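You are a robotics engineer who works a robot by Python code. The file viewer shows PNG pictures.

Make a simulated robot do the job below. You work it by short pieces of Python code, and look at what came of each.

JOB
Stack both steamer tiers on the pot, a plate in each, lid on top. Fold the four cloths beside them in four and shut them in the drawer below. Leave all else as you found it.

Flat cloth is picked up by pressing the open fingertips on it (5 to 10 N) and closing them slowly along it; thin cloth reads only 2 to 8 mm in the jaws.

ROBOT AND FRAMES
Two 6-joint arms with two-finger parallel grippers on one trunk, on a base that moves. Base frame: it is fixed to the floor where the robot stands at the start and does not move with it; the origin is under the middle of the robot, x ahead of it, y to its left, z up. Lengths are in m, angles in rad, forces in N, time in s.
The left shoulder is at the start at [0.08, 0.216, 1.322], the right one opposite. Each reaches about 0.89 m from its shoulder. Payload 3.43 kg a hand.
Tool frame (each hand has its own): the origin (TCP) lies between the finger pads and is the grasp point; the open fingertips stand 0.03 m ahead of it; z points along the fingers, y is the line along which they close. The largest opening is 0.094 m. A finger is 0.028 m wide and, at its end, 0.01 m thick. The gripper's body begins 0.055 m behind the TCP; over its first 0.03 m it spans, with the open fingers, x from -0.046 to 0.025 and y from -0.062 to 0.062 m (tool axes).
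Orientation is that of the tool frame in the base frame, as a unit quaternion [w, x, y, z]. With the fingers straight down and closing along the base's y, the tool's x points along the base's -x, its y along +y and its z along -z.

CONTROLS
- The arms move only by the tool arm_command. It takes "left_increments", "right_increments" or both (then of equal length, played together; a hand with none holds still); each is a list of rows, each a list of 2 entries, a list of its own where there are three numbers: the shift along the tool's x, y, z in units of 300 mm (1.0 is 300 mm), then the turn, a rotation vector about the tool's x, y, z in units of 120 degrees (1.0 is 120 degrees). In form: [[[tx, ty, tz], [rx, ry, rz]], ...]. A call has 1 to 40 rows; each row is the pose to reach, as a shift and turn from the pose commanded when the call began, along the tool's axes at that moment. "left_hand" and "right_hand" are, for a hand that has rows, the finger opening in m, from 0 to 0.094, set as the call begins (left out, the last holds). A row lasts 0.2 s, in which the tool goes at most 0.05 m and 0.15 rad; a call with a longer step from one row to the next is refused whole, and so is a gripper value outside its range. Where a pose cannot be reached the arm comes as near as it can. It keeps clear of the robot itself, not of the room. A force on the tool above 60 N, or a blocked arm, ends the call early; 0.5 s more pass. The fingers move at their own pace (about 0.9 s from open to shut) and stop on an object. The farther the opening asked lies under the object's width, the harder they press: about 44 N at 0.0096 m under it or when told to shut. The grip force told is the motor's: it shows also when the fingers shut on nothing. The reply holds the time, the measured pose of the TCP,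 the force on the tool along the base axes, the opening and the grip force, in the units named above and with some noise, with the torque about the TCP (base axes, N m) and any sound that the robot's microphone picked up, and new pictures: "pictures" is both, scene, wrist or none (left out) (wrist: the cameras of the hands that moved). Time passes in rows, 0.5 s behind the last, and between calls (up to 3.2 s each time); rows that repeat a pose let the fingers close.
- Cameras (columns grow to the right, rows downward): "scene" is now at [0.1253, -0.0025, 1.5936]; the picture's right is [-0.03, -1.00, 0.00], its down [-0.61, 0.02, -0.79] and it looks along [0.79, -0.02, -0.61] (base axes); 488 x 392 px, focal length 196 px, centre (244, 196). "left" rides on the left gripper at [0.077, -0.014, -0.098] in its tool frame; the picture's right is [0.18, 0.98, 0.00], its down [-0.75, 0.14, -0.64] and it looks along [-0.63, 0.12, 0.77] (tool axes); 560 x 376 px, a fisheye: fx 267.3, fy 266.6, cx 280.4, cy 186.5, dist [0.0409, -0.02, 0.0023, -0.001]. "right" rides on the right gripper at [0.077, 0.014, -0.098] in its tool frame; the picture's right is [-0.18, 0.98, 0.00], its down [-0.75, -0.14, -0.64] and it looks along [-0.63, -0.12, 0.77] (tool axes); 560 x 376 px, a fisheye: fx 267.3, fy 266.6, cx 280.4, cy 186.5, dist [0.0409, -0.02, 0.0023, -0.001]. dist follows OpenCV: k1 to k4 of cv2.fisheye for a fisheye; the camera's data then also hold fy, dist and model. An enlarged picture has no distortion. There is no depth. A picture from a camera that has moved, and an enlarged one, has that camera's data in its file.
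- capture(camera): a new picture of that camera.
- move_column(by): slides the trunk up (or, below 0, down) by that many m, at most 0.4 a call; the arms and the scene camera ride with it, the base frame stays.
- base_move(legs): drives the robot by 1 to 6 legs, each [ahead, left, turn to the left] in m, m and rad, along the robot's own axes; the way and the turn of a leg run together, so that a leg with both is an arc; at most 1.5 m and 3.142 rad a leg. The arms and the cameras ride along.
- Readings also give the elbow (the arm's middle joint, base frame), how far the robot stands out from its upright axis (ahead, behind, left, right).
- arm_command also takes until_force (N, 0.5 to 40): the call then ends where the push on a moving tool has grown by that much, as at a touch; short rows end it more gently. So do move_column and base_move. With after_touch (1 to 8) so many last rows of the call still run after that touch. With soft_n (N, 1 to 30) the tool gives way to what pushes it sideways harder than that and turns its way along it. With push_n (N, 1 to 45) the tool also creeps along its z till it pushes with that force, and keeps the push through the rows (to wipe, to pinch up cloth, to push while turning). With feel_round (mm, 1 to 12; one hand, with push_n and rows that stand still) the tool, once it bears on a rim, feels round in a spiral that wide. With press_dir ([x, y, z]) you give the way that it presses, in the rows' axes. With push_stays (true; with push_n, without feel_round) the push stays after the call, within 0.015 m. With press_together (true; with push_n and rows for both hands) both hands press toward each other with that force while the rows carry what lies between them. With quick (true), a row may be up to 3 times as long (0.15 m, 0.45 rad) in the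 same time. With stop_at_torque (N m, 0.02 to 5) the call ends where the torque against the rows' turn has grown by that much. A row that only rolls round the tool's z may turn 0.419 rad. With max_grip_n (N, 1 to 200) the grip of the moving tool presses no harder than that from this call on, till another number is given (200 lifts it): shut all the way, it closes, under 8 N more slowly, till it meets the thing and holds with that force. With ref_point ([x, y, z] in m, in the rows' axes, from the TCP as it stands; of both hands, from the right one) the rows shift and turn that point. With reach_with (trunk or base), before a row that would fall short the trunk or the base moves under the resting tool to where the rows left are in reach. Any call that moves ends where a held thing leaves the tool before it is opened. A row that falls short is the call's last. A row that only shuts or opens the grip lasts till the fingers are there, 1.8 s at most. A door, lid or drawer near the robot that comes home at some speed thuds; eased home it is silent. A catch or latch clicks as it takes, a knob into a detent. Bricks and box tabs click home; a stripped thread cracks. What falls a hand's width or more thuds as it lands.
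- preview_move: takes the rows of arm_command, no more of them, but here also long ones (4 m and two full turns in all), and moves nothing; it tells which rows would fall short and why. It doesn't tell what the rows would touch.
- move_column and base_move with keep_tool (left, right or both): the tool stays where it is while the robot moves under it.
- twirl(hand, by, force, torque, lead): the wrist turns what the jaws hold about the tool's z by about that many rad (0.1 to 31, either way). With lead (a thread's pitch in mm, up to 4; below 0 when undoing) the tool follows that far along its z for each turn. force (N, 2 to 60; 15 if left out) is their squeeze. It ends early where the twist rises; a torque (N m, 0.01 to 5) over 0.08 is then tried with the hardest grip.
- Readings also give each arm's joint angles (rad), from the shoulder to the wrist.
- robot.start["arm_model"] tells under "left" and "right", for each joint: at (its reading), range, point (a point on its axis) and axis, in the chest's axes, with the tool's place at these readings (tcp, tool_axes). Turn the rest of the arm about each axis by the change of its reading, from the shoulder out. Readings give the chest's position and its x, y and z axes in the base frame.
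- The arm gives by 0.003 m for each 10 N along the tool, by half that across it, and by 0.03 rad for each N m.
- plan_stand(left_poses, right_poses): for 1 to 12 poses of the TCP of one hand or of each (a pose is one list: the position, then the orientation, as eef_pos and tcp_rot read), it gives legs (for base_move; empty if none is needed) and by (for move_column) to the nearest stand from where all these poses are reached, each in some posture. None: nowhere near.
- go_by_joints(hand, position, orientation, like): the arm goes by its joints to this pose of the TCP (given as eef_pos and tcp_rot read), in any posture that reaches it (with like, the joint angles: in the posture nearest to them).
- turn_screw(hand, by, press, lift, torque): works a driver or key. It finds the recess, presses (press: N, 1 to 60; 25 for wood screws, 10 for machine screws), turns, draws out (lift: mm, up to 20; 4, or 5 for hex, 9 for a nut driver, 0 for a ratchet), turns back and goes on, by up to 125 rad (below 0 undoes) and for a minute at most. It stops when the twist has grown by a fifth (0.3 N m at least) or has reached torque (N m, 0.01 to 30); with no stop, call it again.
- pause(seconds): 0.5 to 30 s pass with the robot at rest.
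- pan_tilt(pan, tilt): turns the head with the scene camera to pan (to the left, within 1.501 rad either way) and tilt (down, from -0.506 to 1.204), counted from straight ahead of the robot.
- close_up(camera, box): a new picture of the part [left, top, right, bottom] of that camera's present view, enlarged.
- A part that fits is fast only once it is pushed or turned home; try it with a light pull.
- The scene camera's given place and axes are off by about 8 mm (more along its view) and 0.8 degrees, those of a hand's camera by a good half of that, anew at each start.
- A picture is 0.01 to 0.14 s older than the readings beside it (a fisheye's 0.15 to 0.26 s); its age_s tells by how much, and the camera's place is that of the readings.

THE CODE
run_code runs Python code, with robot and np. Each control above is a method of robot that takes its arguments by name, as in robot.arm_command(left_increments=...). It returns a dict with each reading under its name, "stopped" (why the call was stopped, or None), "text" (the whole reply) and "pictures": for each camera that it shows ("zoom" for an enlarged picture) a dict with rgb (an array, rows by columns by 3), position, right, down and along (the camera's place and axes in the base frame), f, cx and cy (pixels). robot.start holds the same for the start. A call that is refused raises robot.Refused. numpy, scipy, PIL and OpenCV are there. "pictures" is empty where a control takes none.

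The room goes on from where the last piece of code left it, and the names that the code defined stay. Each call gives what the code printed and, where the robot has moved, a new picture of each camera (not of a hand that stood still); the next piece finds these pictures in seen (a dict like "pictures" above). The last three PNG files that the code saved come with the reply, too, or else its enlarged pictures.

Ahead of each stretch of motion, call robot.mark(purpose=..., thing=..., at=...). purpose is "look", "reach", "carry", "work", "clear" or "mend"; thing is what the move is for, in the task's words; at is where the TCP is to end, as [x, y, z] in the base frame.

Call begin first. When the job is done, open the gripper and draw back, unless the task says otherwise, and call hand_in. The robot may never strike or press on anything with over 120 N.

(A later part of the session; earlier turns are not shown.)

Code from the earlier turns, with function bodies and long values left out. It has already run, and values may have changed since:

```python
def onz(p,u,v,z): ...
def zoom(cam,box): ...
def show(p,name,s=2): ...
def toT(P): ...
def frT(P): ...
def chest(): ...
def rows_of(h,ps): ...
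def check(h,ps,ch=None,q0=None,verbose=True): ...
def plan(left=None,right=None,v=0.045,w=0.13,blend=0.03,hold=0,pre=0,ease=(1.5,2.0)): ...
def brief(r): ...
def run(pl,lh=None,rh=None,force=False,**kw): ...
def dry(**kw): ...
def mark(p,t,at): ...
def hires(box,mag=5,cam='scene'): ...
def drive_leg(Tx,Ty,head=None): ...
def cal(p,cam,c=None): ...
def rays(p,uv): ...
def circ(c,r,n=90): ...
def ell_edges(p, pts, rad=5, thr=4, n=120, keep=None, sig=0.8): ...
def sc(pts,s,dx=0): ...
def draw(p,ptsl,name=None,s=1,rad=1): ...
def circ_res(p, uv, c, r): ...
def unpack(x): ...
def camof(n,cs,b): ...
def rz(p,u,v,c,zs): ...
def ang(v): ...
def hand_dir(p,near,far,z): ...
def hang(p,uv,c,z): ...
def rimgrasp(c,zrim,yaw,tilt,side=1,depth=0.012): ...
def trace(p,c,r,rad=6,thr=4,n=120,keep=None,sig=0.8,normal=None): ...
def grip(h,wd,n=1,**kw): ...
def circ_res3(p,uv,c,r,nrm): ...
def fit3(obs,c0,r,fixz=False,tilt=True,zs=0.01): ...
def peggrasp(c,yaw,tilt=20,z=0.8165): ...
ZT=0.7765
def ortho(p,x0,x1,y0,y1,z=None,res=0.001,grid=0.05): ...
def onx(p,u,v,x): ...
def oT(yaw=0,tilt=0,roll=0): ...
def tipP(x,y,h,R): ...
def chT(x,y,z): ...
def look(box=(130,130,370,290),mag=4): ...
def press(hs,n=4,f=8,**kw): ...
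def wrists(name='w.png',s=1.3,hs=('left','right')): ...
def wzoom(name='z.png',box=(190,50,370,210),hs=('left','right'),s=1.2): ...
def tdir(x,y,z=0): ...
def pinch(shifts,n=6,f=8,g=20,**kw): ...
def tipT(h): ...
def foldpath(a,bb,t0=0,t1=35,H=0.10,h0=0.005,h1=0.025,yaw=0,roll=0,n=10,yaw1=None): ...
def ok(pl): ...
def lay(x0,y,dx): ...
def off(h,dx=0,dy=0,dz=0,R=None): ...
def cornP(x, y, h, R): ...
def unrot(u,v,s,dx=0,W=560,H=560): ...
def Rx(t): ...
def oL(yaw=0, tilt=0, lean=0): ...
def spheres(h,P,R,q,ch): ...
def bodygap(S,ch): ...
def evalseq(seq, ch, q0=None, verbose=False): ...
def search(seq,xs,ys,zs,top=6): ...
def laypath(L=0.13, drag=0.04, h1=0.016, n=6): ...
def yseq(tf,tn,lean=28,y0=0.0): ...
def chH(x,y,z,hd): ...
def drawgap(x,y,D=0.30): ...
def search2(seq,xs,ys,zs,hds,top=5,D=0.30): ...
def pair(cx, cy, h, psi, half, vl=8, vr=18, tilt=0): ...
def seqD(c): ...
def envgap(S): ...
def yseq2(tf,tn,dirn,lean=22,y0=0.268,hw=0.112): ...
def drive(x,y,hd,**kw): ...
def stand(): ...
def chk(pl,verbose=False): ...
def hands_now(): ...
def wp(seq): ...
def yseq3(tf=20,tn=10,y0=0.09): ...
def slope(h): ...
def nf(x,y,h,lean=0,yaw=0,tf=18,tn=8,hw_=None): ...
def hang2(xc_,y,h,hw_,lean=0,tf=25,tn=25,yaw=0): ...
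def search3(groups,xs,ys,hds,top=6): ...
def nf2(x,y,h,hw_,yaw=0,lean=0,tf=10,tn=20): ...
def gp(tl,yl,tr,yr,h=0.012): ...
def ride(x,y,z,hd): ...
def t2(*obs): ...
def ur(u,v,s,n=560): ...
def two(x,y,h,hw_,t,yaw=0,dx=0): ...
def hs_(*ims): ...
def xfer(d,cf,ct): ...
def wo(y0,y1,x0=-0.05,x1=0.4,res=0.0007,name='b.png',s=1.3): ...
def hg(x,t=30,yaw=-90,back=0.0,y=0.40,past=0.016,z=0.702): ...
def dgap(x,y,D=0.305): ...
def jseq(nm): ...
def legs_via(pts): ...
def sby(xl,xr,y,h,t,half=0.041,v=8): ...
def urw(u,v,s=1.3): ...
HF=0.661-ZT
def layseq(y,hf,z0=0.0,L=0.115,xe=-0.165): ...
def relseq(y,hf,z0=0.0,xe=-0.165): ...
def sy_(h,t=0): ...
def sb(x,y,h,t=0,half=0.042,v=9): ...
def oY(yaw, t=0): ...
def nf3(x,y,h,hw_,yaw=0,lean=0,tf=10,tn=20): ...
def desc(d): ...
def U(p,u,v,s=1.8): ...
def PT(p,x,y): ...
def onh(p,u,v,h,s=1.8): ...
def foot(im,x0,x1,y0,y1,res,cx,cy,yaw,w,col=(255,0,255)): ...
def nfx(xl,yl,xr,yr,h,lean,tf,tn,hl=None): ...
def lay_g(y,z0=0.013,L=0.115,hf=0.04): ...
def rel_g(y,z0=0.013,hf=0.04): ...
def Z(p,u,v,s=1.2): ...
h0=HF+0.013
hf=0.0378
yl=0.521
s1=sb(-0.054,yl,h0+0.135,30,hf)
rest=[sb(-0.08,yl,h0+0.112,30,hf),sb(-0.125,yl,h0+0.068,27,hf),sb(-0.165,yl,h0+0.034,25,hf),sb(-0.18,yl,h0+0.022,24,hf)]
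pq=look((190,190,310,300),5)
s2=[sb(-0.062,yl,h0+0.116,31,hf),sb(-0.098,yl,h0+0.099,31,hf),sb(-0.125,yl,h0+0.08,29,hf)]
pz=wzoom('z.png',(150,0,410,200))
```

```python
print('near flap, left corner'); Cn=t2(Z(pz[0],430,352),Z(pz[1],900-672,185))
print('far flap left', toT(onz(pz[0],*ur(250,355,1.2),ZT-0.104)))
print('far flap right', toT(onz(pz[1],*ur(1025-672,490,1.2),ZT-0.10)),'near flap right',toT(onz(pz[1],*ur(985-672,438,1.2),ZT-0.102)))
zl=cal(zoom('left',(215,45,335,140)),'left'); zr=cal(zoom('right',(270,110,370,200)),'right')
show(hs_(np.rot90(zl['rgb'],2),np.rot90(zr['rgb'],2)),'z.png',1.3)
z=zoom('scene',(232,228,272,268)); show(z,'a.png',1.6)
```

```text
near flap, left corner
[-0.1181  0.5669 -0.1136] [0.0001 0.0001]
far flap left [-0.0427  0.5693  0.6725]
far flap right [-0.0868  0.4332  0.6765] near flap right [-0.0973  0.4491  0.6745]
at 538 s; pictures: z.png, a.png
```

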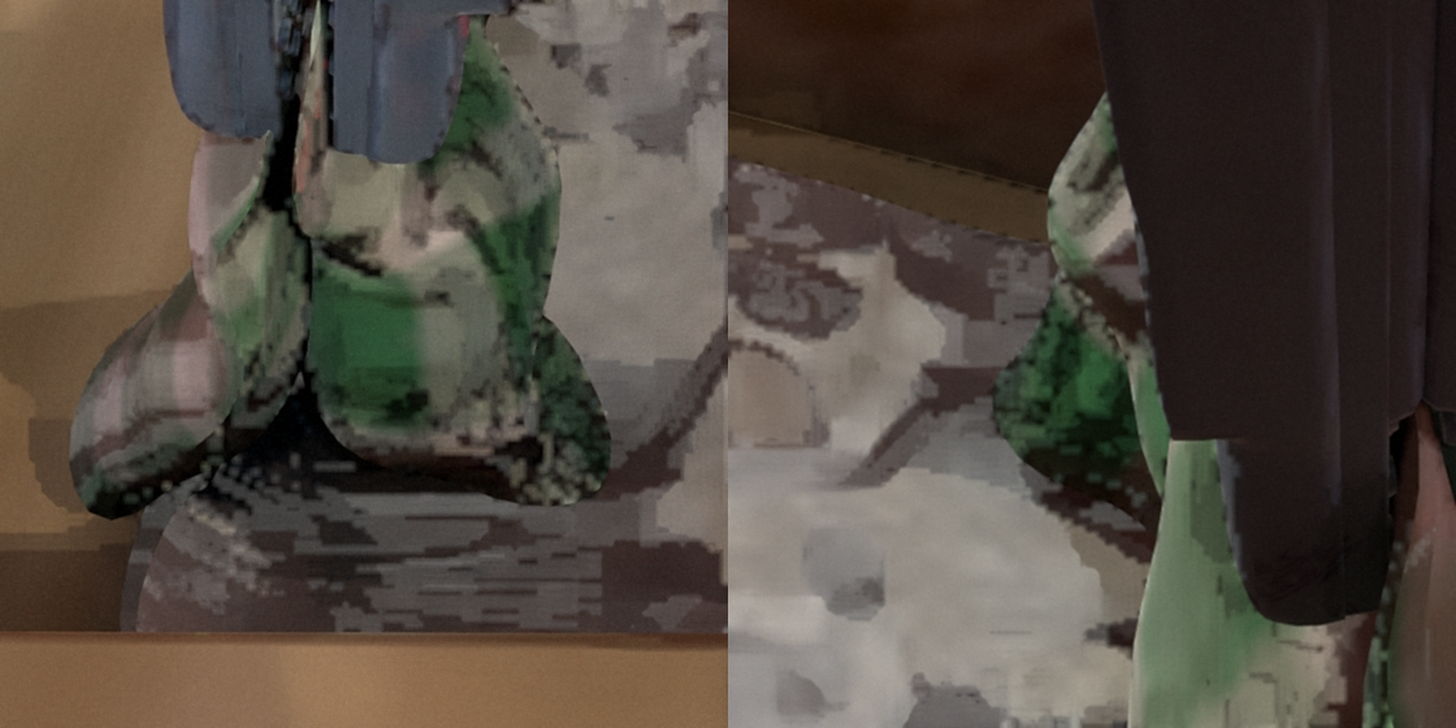

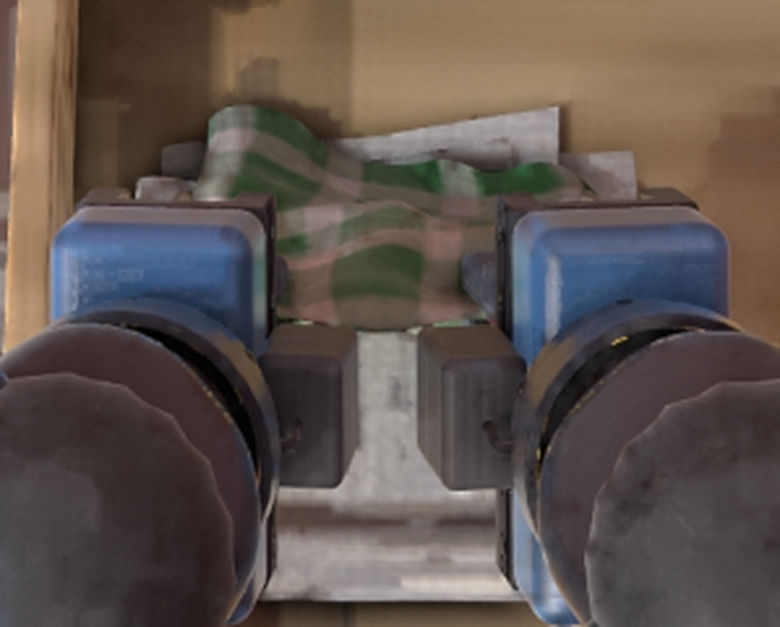

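```python
def frontgap(d):
    g=9
    for h,(P,R) in d.items():
        pts=[(x,y,z) for x in(-0.046,0.025) for y in(-0.064,0.064) for z in np.linspace(-0.055,-0.12,8)]+[(x,y,z) for x in(-0.014,0.014) for y in(-0.03,0.03) for z in np.linspace(0.03,-0.055,8)]
        X=toT(P+np.array(pts)@R.T)
        dx=np.maximum(np.maximum(X[:,0]+0.281,-0.304-X[:,0]),0); dz=np.maximum(X[:,2]-0.75,0); g=min(g,np.hypot(dx,dz).min())
        dy=np.maximum(np.maximum(X[:,1]-0.64,0.615-X[:,1]),0); dz=np.maximum(X[:,2]-0.742,0); g=min(g,np.hypot(dy,dz).min())
    return g
s3=[sb(-0.165,yl,h0+0.064,24,hf),sb(-0.198,yl,h0+0.04,18,hf),sb(-0.214,yl,h0+0.022,15,hf)]
r3=[sb(-0.222,yl,h0+0.037,15,hf),sb(-0.228,yl,h0+0.06,13,hf),sb(-0.205,yl,h0+0.115,12,hf)]
for d in s3+r3: print(np.round(evalseq([d],chest()),3),round(frontgap(d),3))
pl=plan(**wp(s3+r3),v=0.016,w=0.09,blend=0.012)
print(robot.preview_move(**{h+'_increments':rows_of(h,ps) for h,ps in pl.items()})['text'])
```

```text
[0.704 0.013 0.157 0.012] 0.039
[0.698 0.013 0.17  0.009] 0.02
[0.704 0.013 0.176 0.007] 0.007
[0.674 0.013 0.187 0.005] 0.017
[0.656 0.013 0.194 0.007] 0.018
[0.508 0.013 0.196 0.014] 0.056
every row is in reach
at 538 s; pictures: scene
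```

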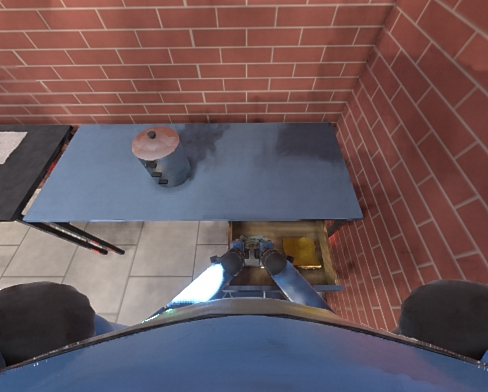

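```python
s3=[sb(-0.165,yl,h0+0.064,24,hf),sb(-0.198,yl,h0+0.042,17,hf),sb(-0.213,yl,h0+0.024,13,hf)]
print([round(frontgap(d),3) for d in s3])
mark('carry','green cloth',s3[-1]['right'][0])
r=run(ok(chk(plan(**wp(s3),v=0.015,w=0.08,blend=0.012,ease=(1.5,2.5),hold=1))))
ps=wrists(); pz=wzoom('z.png',(120,0,440,220))
z=zoom('scene',(222,225,282,285)); show(z,'a.png',1.6)
print(tipT('left')-[0,0,ZT])
```

```text
[np.float64(0.039), np.float64(0.024), np.float64(0.012)]
joint margin, arm gap, room gap, body gap [0.702 0.013 0.14  0.01 ]
left rows 10 min margin 0.790 at 1, max joint step 0.04 end q [-0.89 -0.35  0.    1.68 -0.08 -1.07 -0.67]
right rows 10 min margin 0.702 at 4, max joint step 0.03 end q [-0.73 -0.44  0.    1.74 -0.04 -1.03 -0.85]
t=540.6 stopped=None
 left P=[ 0.69   -0.0266  0.7266] T=[-0.2194  0.5636  0.7266] z=[ 0.2   -0.189 -0.961] F=[0.9, -0.1, 1.1] M=[-0.05, 0.01, 0.0] w=0.0036 g=43.9
 right P=[ 0.6779 -0.1113  0.7276] T=[-0.2194  0.478   0.7276] z=[ 0.236  0.122 -0.964] F=[1.1, 0.1, 0.3] M=[0.29, 0.12, 0.16] w=0.0034 g=44.2 
 chest z 1.3899 ["left joints allow a turn about the tool's z of: [2.269, -2.618]", "right joints allow a turn about the tool's z of: [2.618, -2.094]"]
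[-0.2126  0.5588 -0.0787]
at 541 s; pictures: scene, right, left, w.png, z.png, a.png
```

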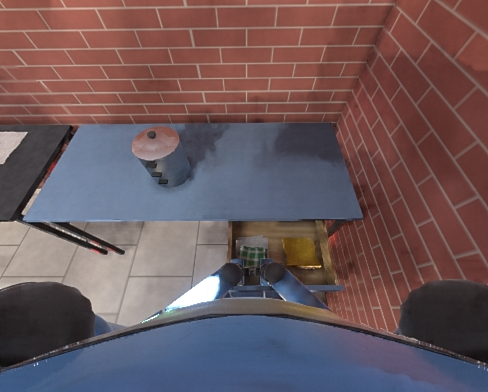

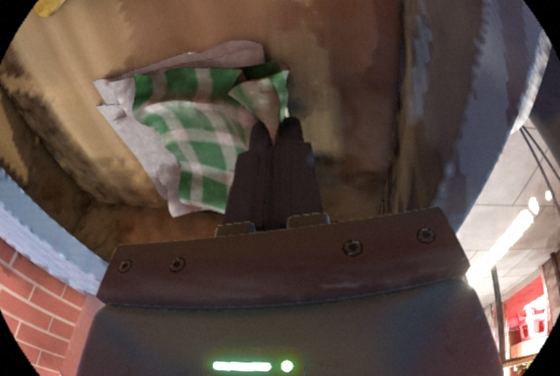

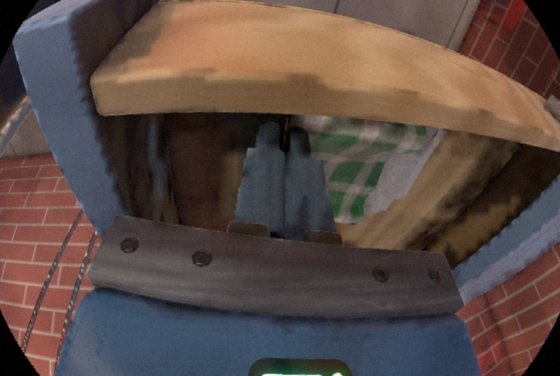

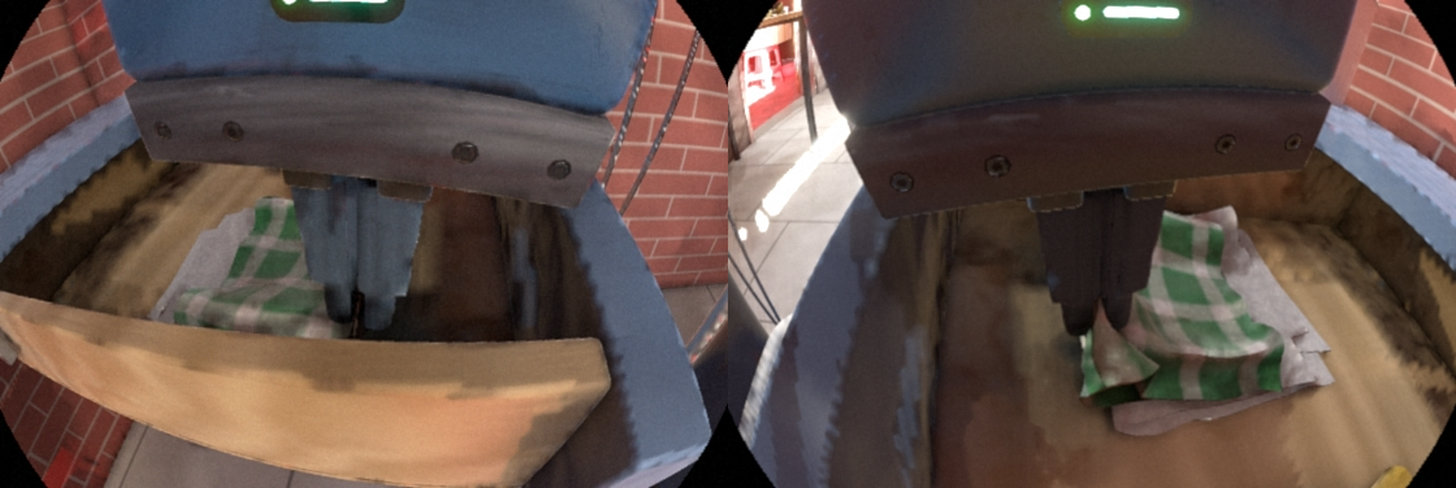

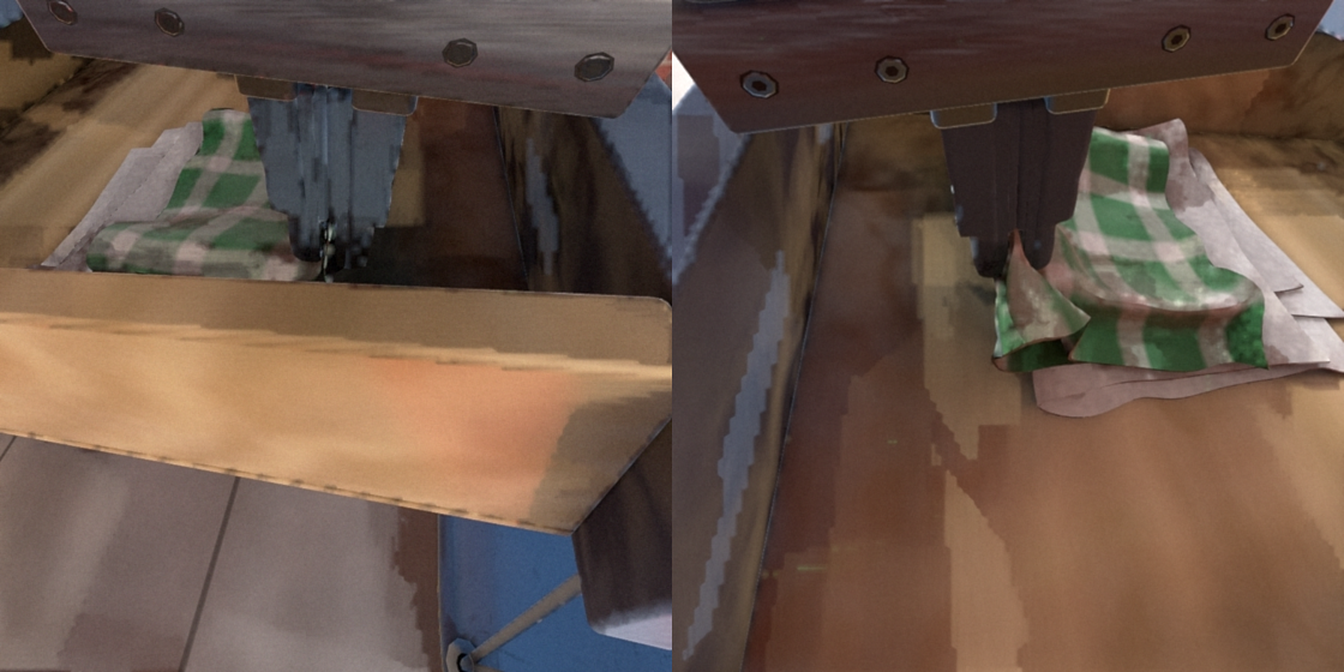

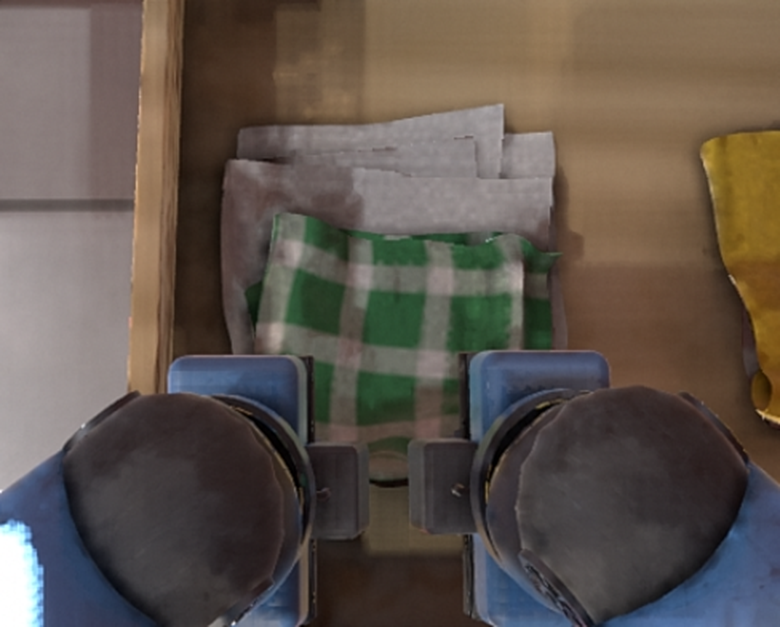

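```python
r3=[sb(-0.223,yl,h0+0.04,13,hf+0.001),sb(-0.228,yl,h0+0.062,12,hf+0.002),sb(-0.205,yl,h0+0.115,12,hf+0.004),sb(-0.17,yl,h0+0.16,12,hf+0.008)]
print([round(frontgap(d),3) for d in r3])
mark('clear','green cloth',r3[-1]['right'][0])
r=run(ok(chk(plan(**wp(r3),v=0.022,w=0.08,blend=0.012,pre=3,hold=0))),lh=0.022,rh=0.022)
ps=wrists(); pz=wzoom('z.png',(200,0,440,200))
z=zoom('scene',(222,225,282,285)); show(z,'a.png',1.6)
```

```text
[np.float64(0.019), np.float64(0.019), np.float64(0.054), np.float64(0.09)]
joint margin, arm gap, room gap, body gap [0.409 0.014 0.171 0.008]
left rows 12 min margin 0.467 at 11, max joint step 0.08 end q [-0.72 -0.32  0.    2.1  -0.02 -1.52 -0.88]
right rows 12 min margin 0.409 at 11, max joint step 0.08 end q [-0.55 -0.4   0.    2.16  0.03 -1.49 -1.04]
t=543.9 stopped=None
 left P=[ 0.7334 -0.0247  0.8633] T=[-0.1767  0.5716  0.8633] z=[ 0.181 -0.187 -0.966] F=[1.0, 1.0, -1.5] M=[-0.25, 0.04, -0.08] w=0.0216 g=0.1
 right P=[ 0.7194 -0.125   0.8626] T=[-0.1764  0.4703  0.8626] z=[ 0.23   0.132 -0.964] F=[2.8, 1.3, -1.7] M=[-0.23, 0.43, 0.09] w=0.0224 g=0.0 
 chest z 1.3899 ["left joints allow a turn about the tool's z of: [2.094, -3.84]", "right joints allow a turn about the tool's z of: [4.014, -1.92]"]
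at 544 s; pictures: scene, right, left, w.png, z.png, a.png
```

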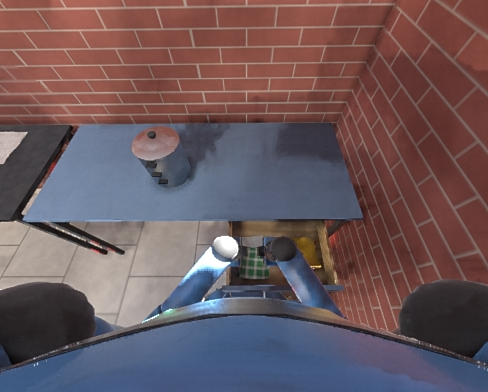

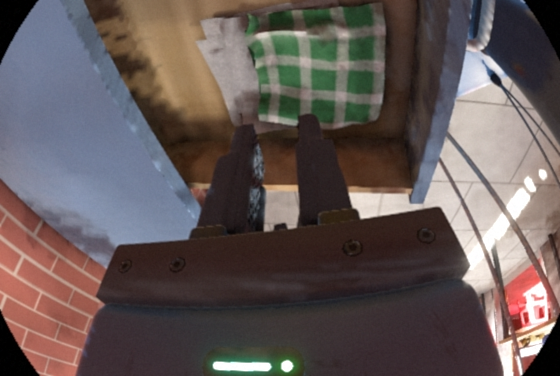

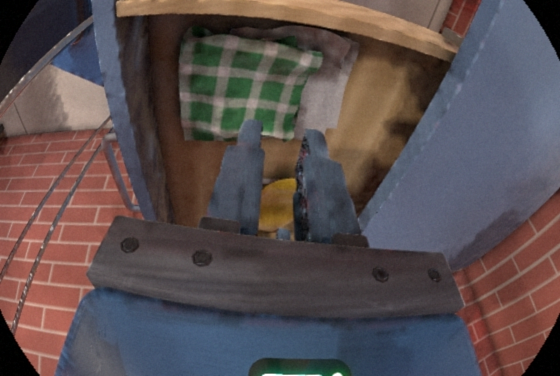

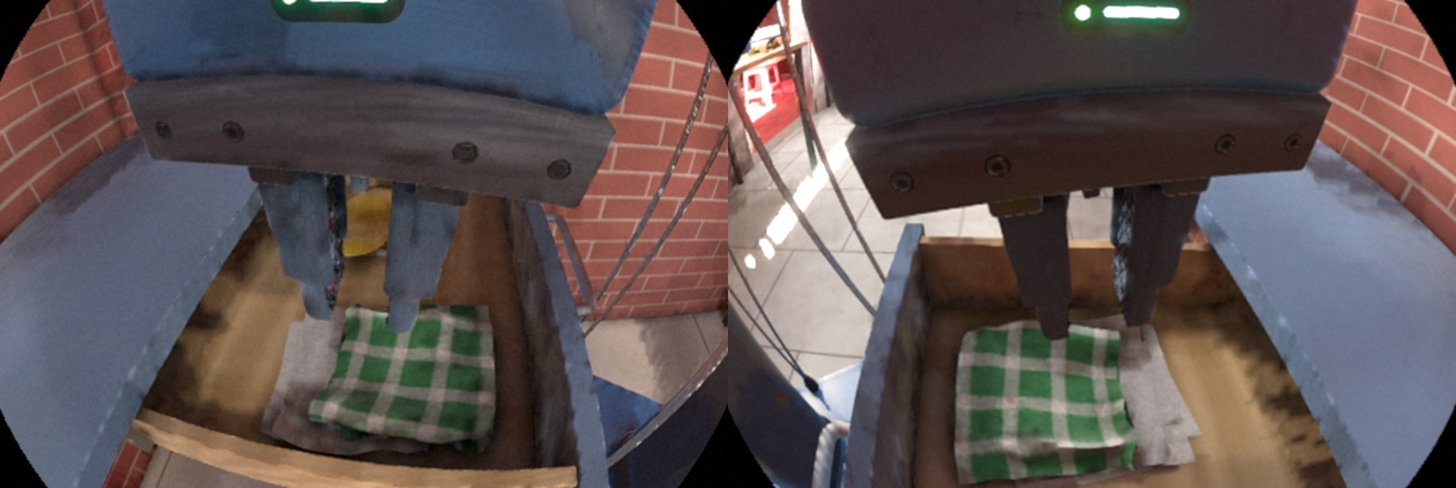

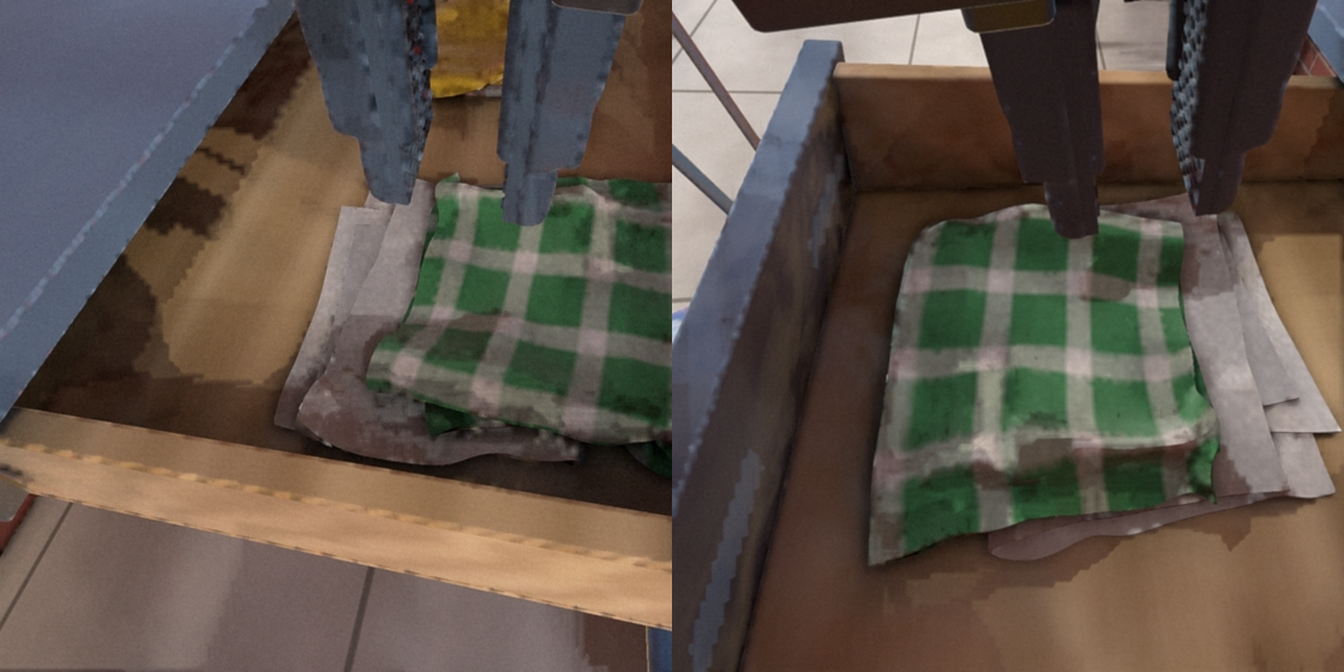

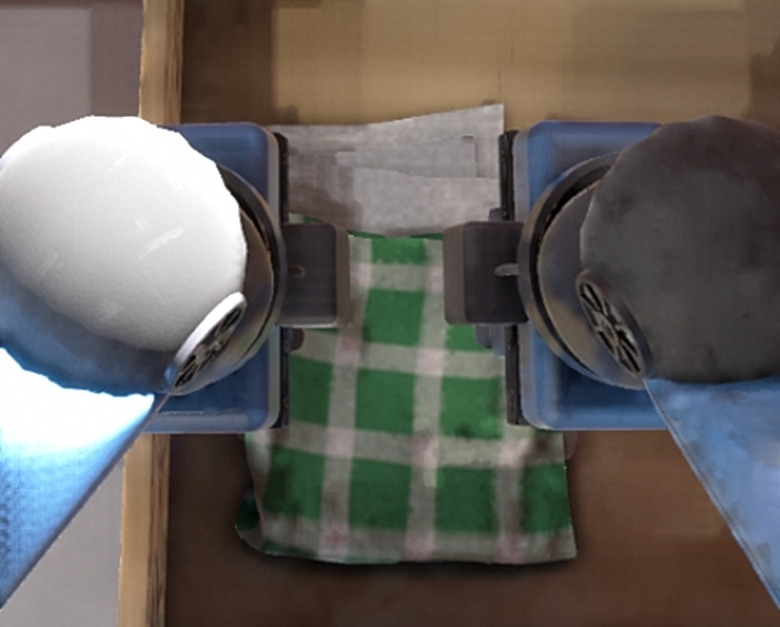

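```python
zl=cal(zoom('left',(170,10,350,150)),'left'); zr=cal(zoom('right',(200,0,400,140)),'right')
show(hs_(np.rot90(zl['rgb'],2),np.rot90(zr['rgb'],2)),'z.png',1.4)
show(hs_(*[ortho(q,-0.28,-0.02,0.40,0.64,z=0.661+0.02,res=0.0004,grid=0.05) for q in ps]),'b.png',1.25)
```

```text
at 544 s; pictures: z.png, b.png
```

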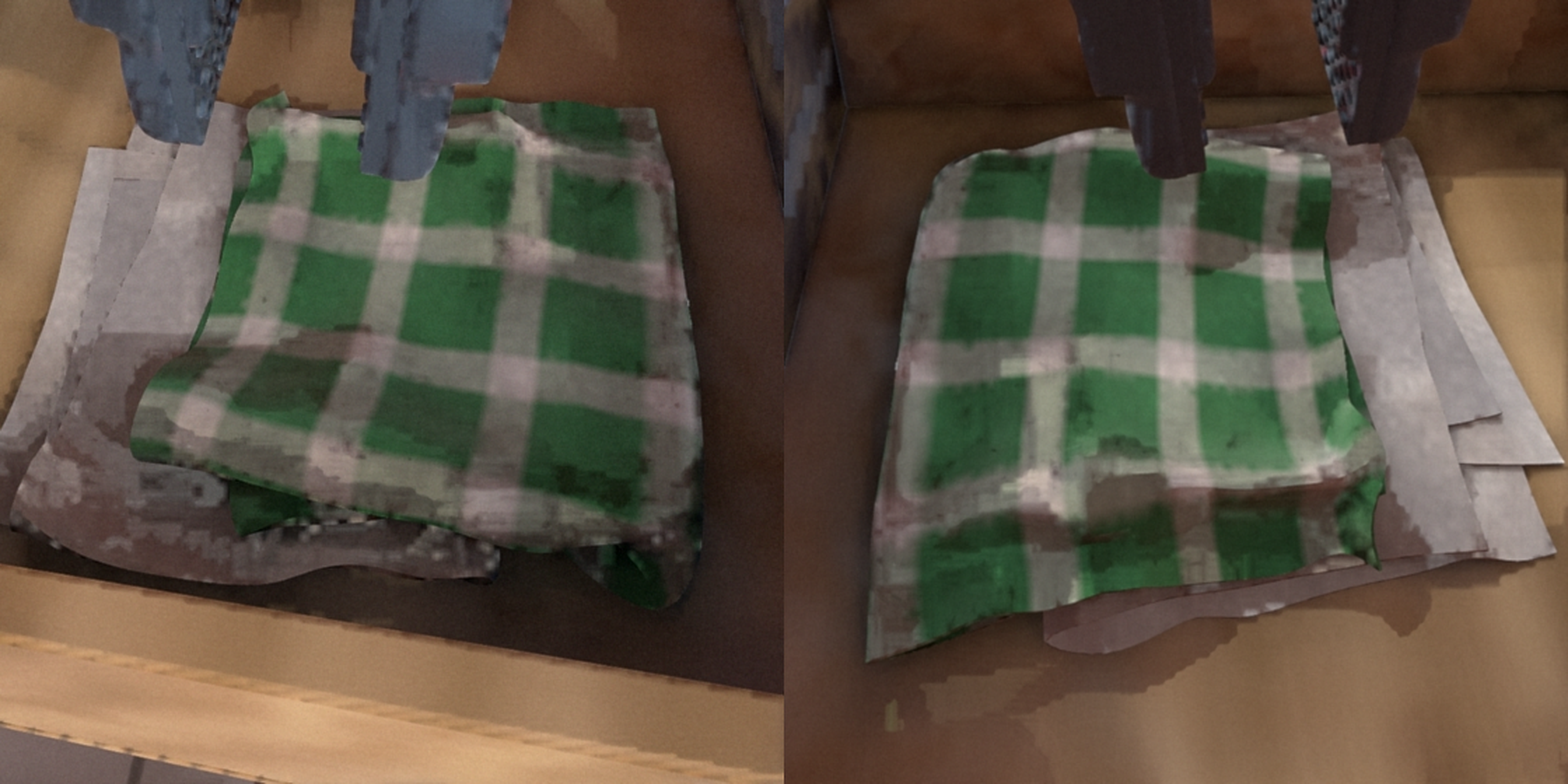

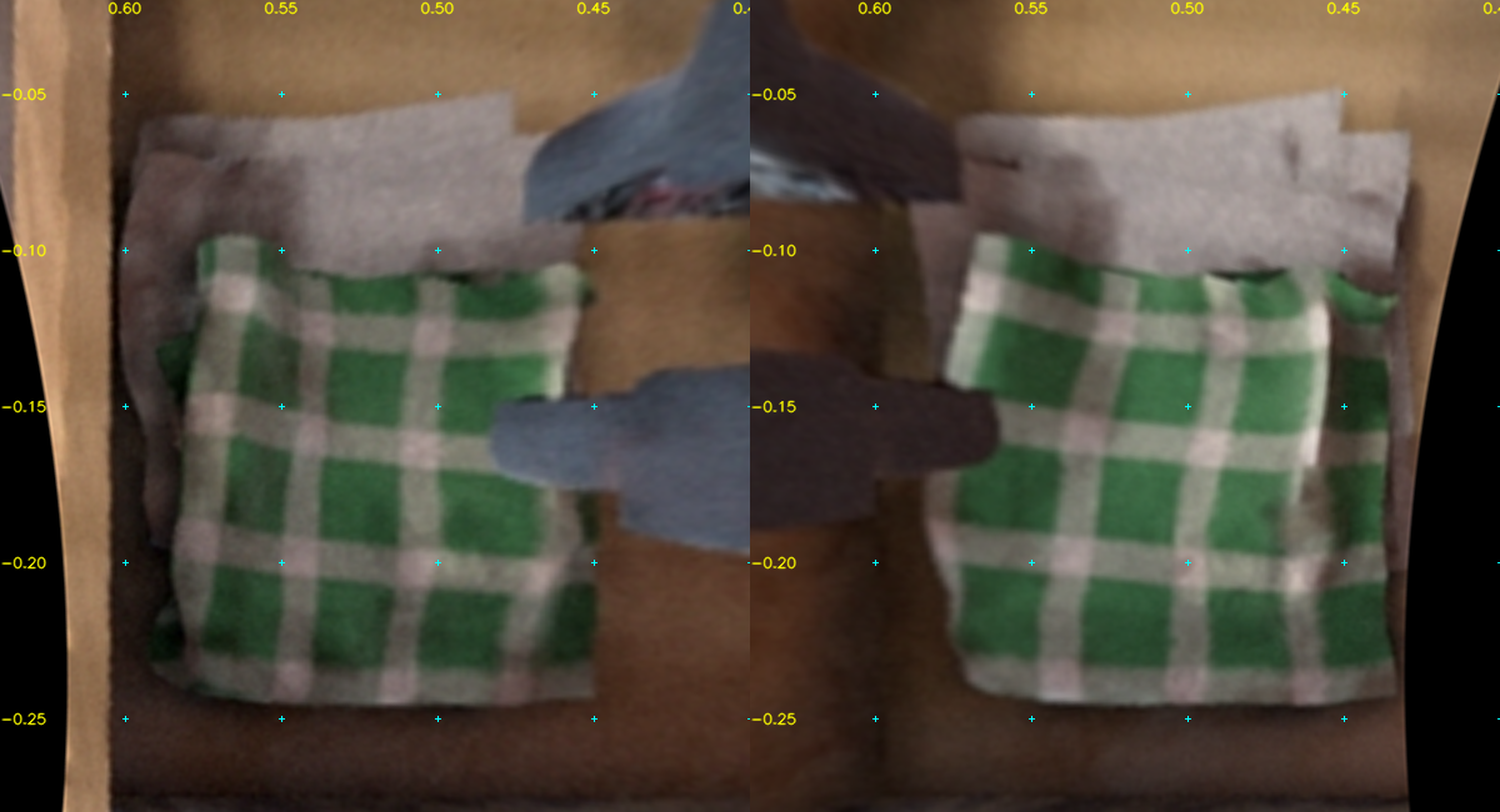

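```python
def pp(xf,t,y=0.385,z=0.734,gap=0.0):
    # closed fingers; the leading finger's outer tip edge at the front's outer face xf
    R=oL(90,t,0); a=np.radians(t)
    tip=frT([xf-gap-0.010*np.cos(a),y,z-0.010*np.sin(a)])
    return (tip-0.03*R[:,2],R)
pq=look((200,200,360,310),5)
show(ortho(pq,-0.40,-0.22,0.10,0.70,z=0.75,res=0.0005,grid=0.02),'a.png',1.1)
Lr=tipP(-0.15,0.70,0.11,oL(-90,14,6))
for y in(0.36,0.385,0.40):
    sq=[pp(-0.302,3,y,0.80,0.018),pp(-0.302,3,y,gap=0.015),pp(-0.25,8,y),pp(-0.15,20,y),pp(-0.05,30,y),pp(0.003,33,y)]
    print(y); evalseq([{'right':s,'left':Lr} for s in sq],chest(),verbose=True)
```

```text
0.36
[0.229 0.284 0.189 0.042] {'right': [-0.51, -0.84, 0.0, 2.26, -0.03, -1.38, -1.05], 'left': [-0.19, -0.43, 0.0, 2.34, 0.06, -1.65, -1.36]}
[0.229 0.289 0.204 0.044] {'right': [-0.49, -0.77, 0.0, 2.02, -0.03, -1.21, -1.07], 'left': [-0.19, -0.43, 0.0, 2.34, 0.06, -1.65, -1.36]}
[0.229 0.276 0.215 0.059] {'right': [-0.29, -0.65, 0.0, 1.98, -0.04, -1.2, -1.27], 'left': [-0.19, -0.43, 0.0, 2.34, 0.06, -1.65, -1.36]}
[0.229 0.268 0.142 0.063] {'right': [-0.19, -0.5, 0.0, 1.87, -0.08, -1.02, -1.34], 'left': [-0.19, -0.43, 0.0, 2.34, 0.06, -1.65, -1.36]}
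[0.229 0.269 0.07  0.063] {'right': [-0.14, -0.32, 0.0, 1.69, -0.09, -0.85, -1.39], 'left': [-0.19, -0.43, 0.0, 2.34, 0.06, -1.65, -1.36]}
[0.229 0.272 0.037 0.06 ] {'right': [-0.12, -0.21, 0.0, 1.57, -0.09, -0.8, -1.41], 'left': [-0.19, -0.43, 0.0, 2.34, 0.06, -1.65, -1.36]}
0.385
[0.229 0.261 0.145 0.022] {'right': [-0.79, -0.79, 0.0, 2.25, -0.04, -1.42, -0.77], 'left': [-0.19, -0.43, 0.0, 2.34, 0.06, -1.65, -1.36]}
[0.229 0.266 0.162 0.022] {'right': [-0.77, -0.73, 0.0, 2.01, -0.04, -1.25, -0.79], 'left': [-0.19, -0.43, 0.0, 2.34, 0.06, -1.65, -1.36]}
[0.229 0.251 0.215 0.046] {'right': [-0.49, -0.63, 0.0, 1.97, -0.07, -1.22, -1.06], 'left': [-0.19, -0.43, 0.0, 2.34, 0.06, -1.65, -1.36]}
[0.229 0.243 0.142 0.055] {'right': [-0.34, -0.49, 0.0, 1.86, -0.13, -1.05, -1.18], 'left': [-0.19, -0.43, 0.0, 2.34, 0.06, -1.65, -1.36]}
[0.229 0.245 0.07  0.06 ] {'right': [-0.25, -0.31, 0.0, 1.68, -0.16, -0.87, -1.25], 'left': [-0.19, -0.43, 0.0, 2.34, 0.06, -1.65, -1.36]}
[0.229 0.251 0.037 0.061] {'right': [-0.21, -0.19, 0.0, 1.56, -0.16, -0.81, -1.28], 'left': [-0.19, -0.43, 0.0, 2.34, 0.06, -1.65, -1.36]}
0.4
[0.229 0.248 0.135 0.007] {'right': [-0.91, -0.76, 0.0, 2.24, -0.04, -1.45, -0.65], 'left': [-0.19, -0.43, 0.0, 2.34, 0.06, -1.65, -1.36]}
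[0.229 0.252 0.152 0.007] {'right': [-0.88, -0.7, 0.0, 2.01, -0.04, -1.27, -0.67], 'left': [-0.19, -0.43, 0.0, 2.34, 0.06, -1.65, -1.36]}
[0.229 0.237 0.212 0.038] {'right': [-0.59, -0.6, 0.0, 1.96, -0.08, -1.24, -0.95], 'left': [-0.19, -0.43, 0.0, 2.34, 0.06, -1.65, -1.36]}
[0.229 0.229 0.142 0.05 ] {'right': [-0.42, -0.47, 0.0, 1.85, -0.16, -1.06, -1.09], 'left': [-0.19, -0.43, 0.0, 2.34, 0.06, -1.65, -1.36]}
[0.229 0.231 0.07  0.057] {'right': [-0.31, -0.3, 0.0, 1.67, -0.2, -0.88, -1.17], 'left': [-0.19, -0.43, 0.0, 2.34, 0.06, -1.65, -1.36]}
[0.229 0.237 0.037 0.06 ] {'right': [-0.26, -0.18, 0.0, 1.56, -0.2, -0.82, -1.21], 'left': [-0.19, -0.43, 0.0, 2.34, 0.06, -1.65, -1.36]}
at 544 s; pictures: a.png
```

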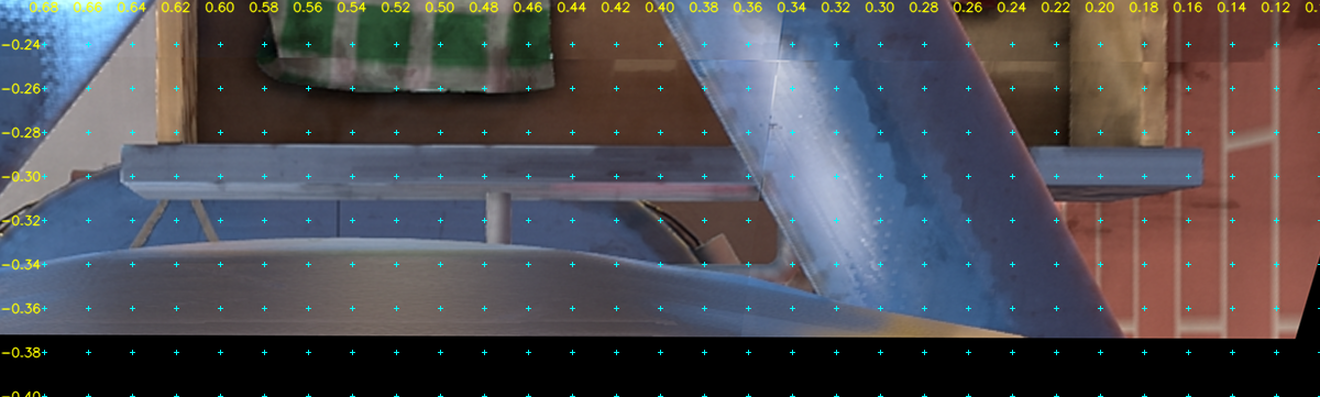

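```python
yp=0.378
app=[pp(-0.24,9,0.41,0.835),pp(-0.303,4,yp,0.80,0.016),pp(-0.303,3,yp,0.734,0.010)]
mark('reach','drawer',app[-1][0])
pl=ok(chk(plan(right=app,v=0.032,w=0.1,blend=0.02,ease=(1.5,2.5),hold=0)))
r=run(pl,rh=0.0)
ps=wrists()
pq=look((200,200,360,310),5); show(pq['rgb'],'a.png',1.4)
print(tipT('right'))
```

```text
joint margin, arm gap, room gap, body gap [0.278 0.035 0.153 0.025]
right rows 10 min margin 0.278 at 3, max joint step 0.10 end q [-0.67 -0.73  0.    2.02 -0.03 -1.24 -0.89]
t=546.4 stopped=None
 left P=[ 0.7333 -0.025   0.863 ] T=[-0.1767  0.5713  0.863 ] z=[ 0.181 -0.187 -0.966] F=[1.2, 1.3, -0.3] M=[-0.25, 0.13, -0.06] w=0.0216 g=0.0
 right P=[ 0.559  -0.1961  0.7641] T=[-0.3252  0.3774  0.7641] z=[ 0.048 -0.016 -0.999] F=[0.7, 0.0, 0.8] M=[0.15, 0.24, 0.17] w=0.0000 g=30.6 
 chest z 1.3899 ["right joints allow a turn about the tool's z of: [1.745, -2.094]"]
[-0.3237  0.3771  0.7341]
at 546 s; pictures: scene, right, w.png, a.png
```

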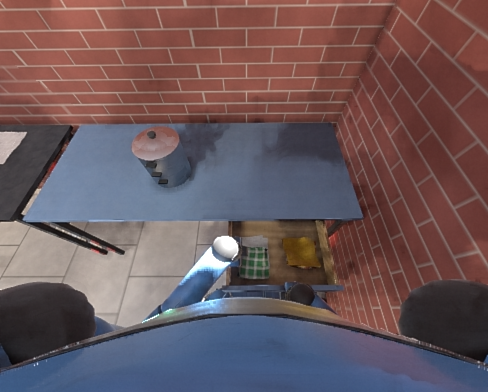

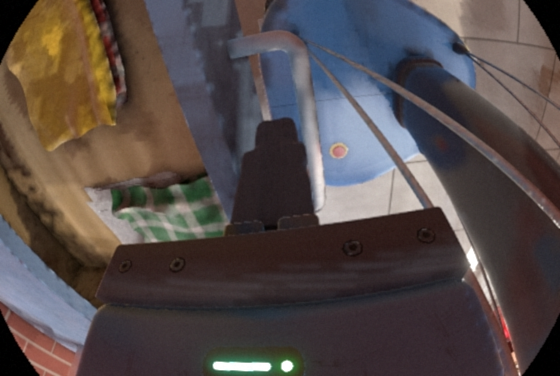

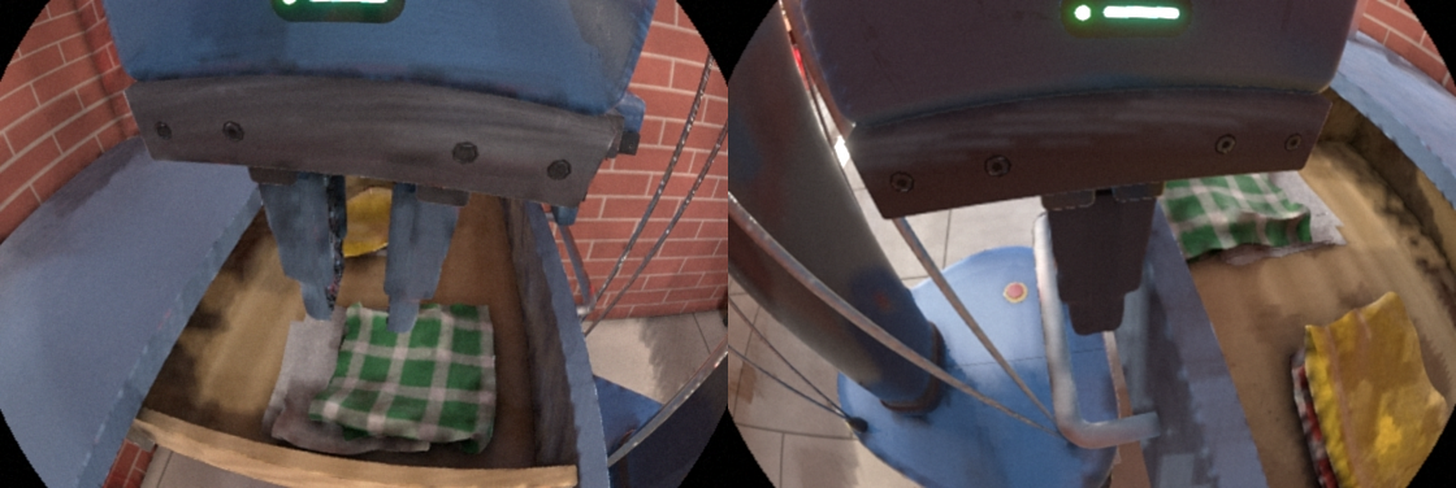

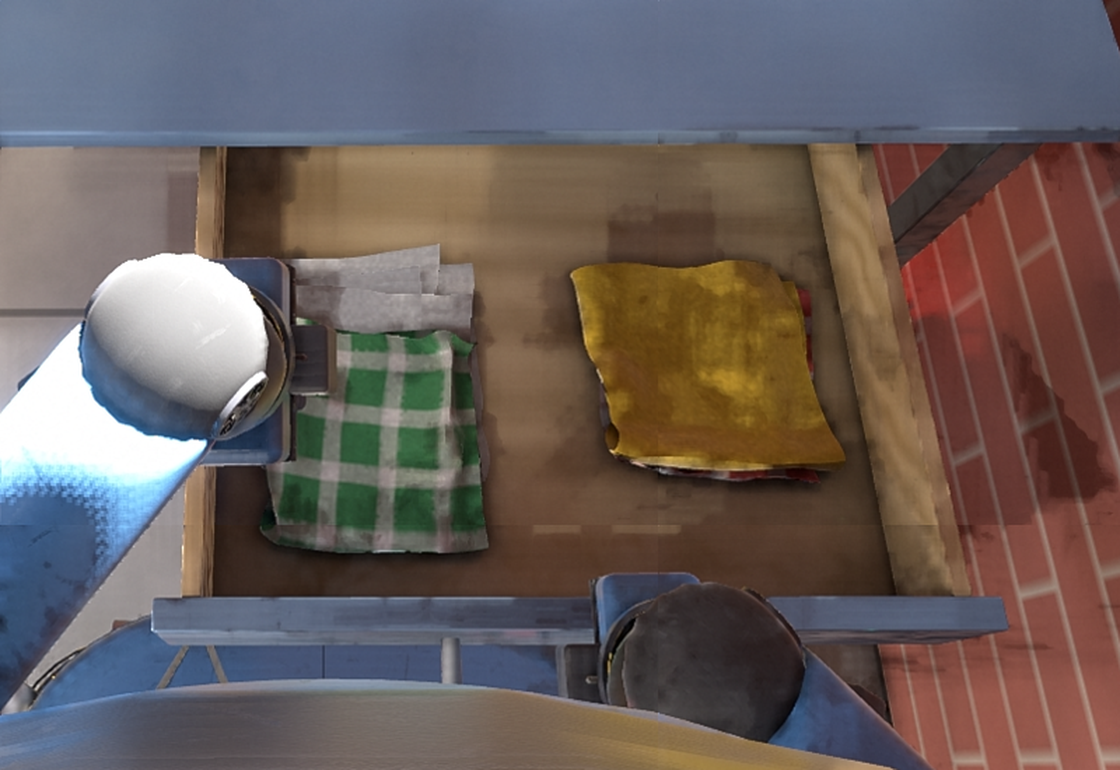

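```python
ps_=[pp(-0.25,11,0.382,0.733),pp(-0.15,22,0.39,0.733),pp(-0.06,31,0.395,0.733),pp(-0.03,33,0.395,0.733)]
mark('work','drawer',pp(0.003,33,0.395,0.733)[0])
pl=ok(chk(plan(right=ps_,v=0.02,w=0.1,blend=0.02,ease=(4,4),hold=1)))
r=run(pl)
ps=wrists(hs=('right',))
pq=look((200,180,360,290),5); show(pq['rgb'],'a.png',1.4)
print(tipT('right'))
```

```text
joint margin, arm gap, room gap, body gap [0.425 0.102 0.057 0.027]
right rows 19 min margin 0.425 at 0, max joint step 0.05 end q [-0.28 -0.27  0.    1.63 -0.21 -0.81 -1.19]
t=550.2 stopped=None
 left P=[ 0.7331 -0.0251  0.863 ] T=[-0.1769  0.5711  0.863 ] z=[ 0.182 -0.186 -0.966] F=[2.0, 1.8, 1.1] M=[-0.41, 0.24, -0.13] w=0.0216 g=0.1
 right P=[ 0.8245 -0.2197  0.7524] T=[-0.059   0.3913  0.7524] z=[ 0.53  -0.077 -0.845] F=[-7.8, -4.3, 2.3] M=[-0.18, 0.57, -0.06] w=0.0000 g=30.1 
 chest z 1.3899 ["right joints allow a turn about the tool's z of: [4.189, -1.745]"]
[-0.043   0.3913  0.7271]
at 550 s; pictures: scene, right, w.png, a.png
```

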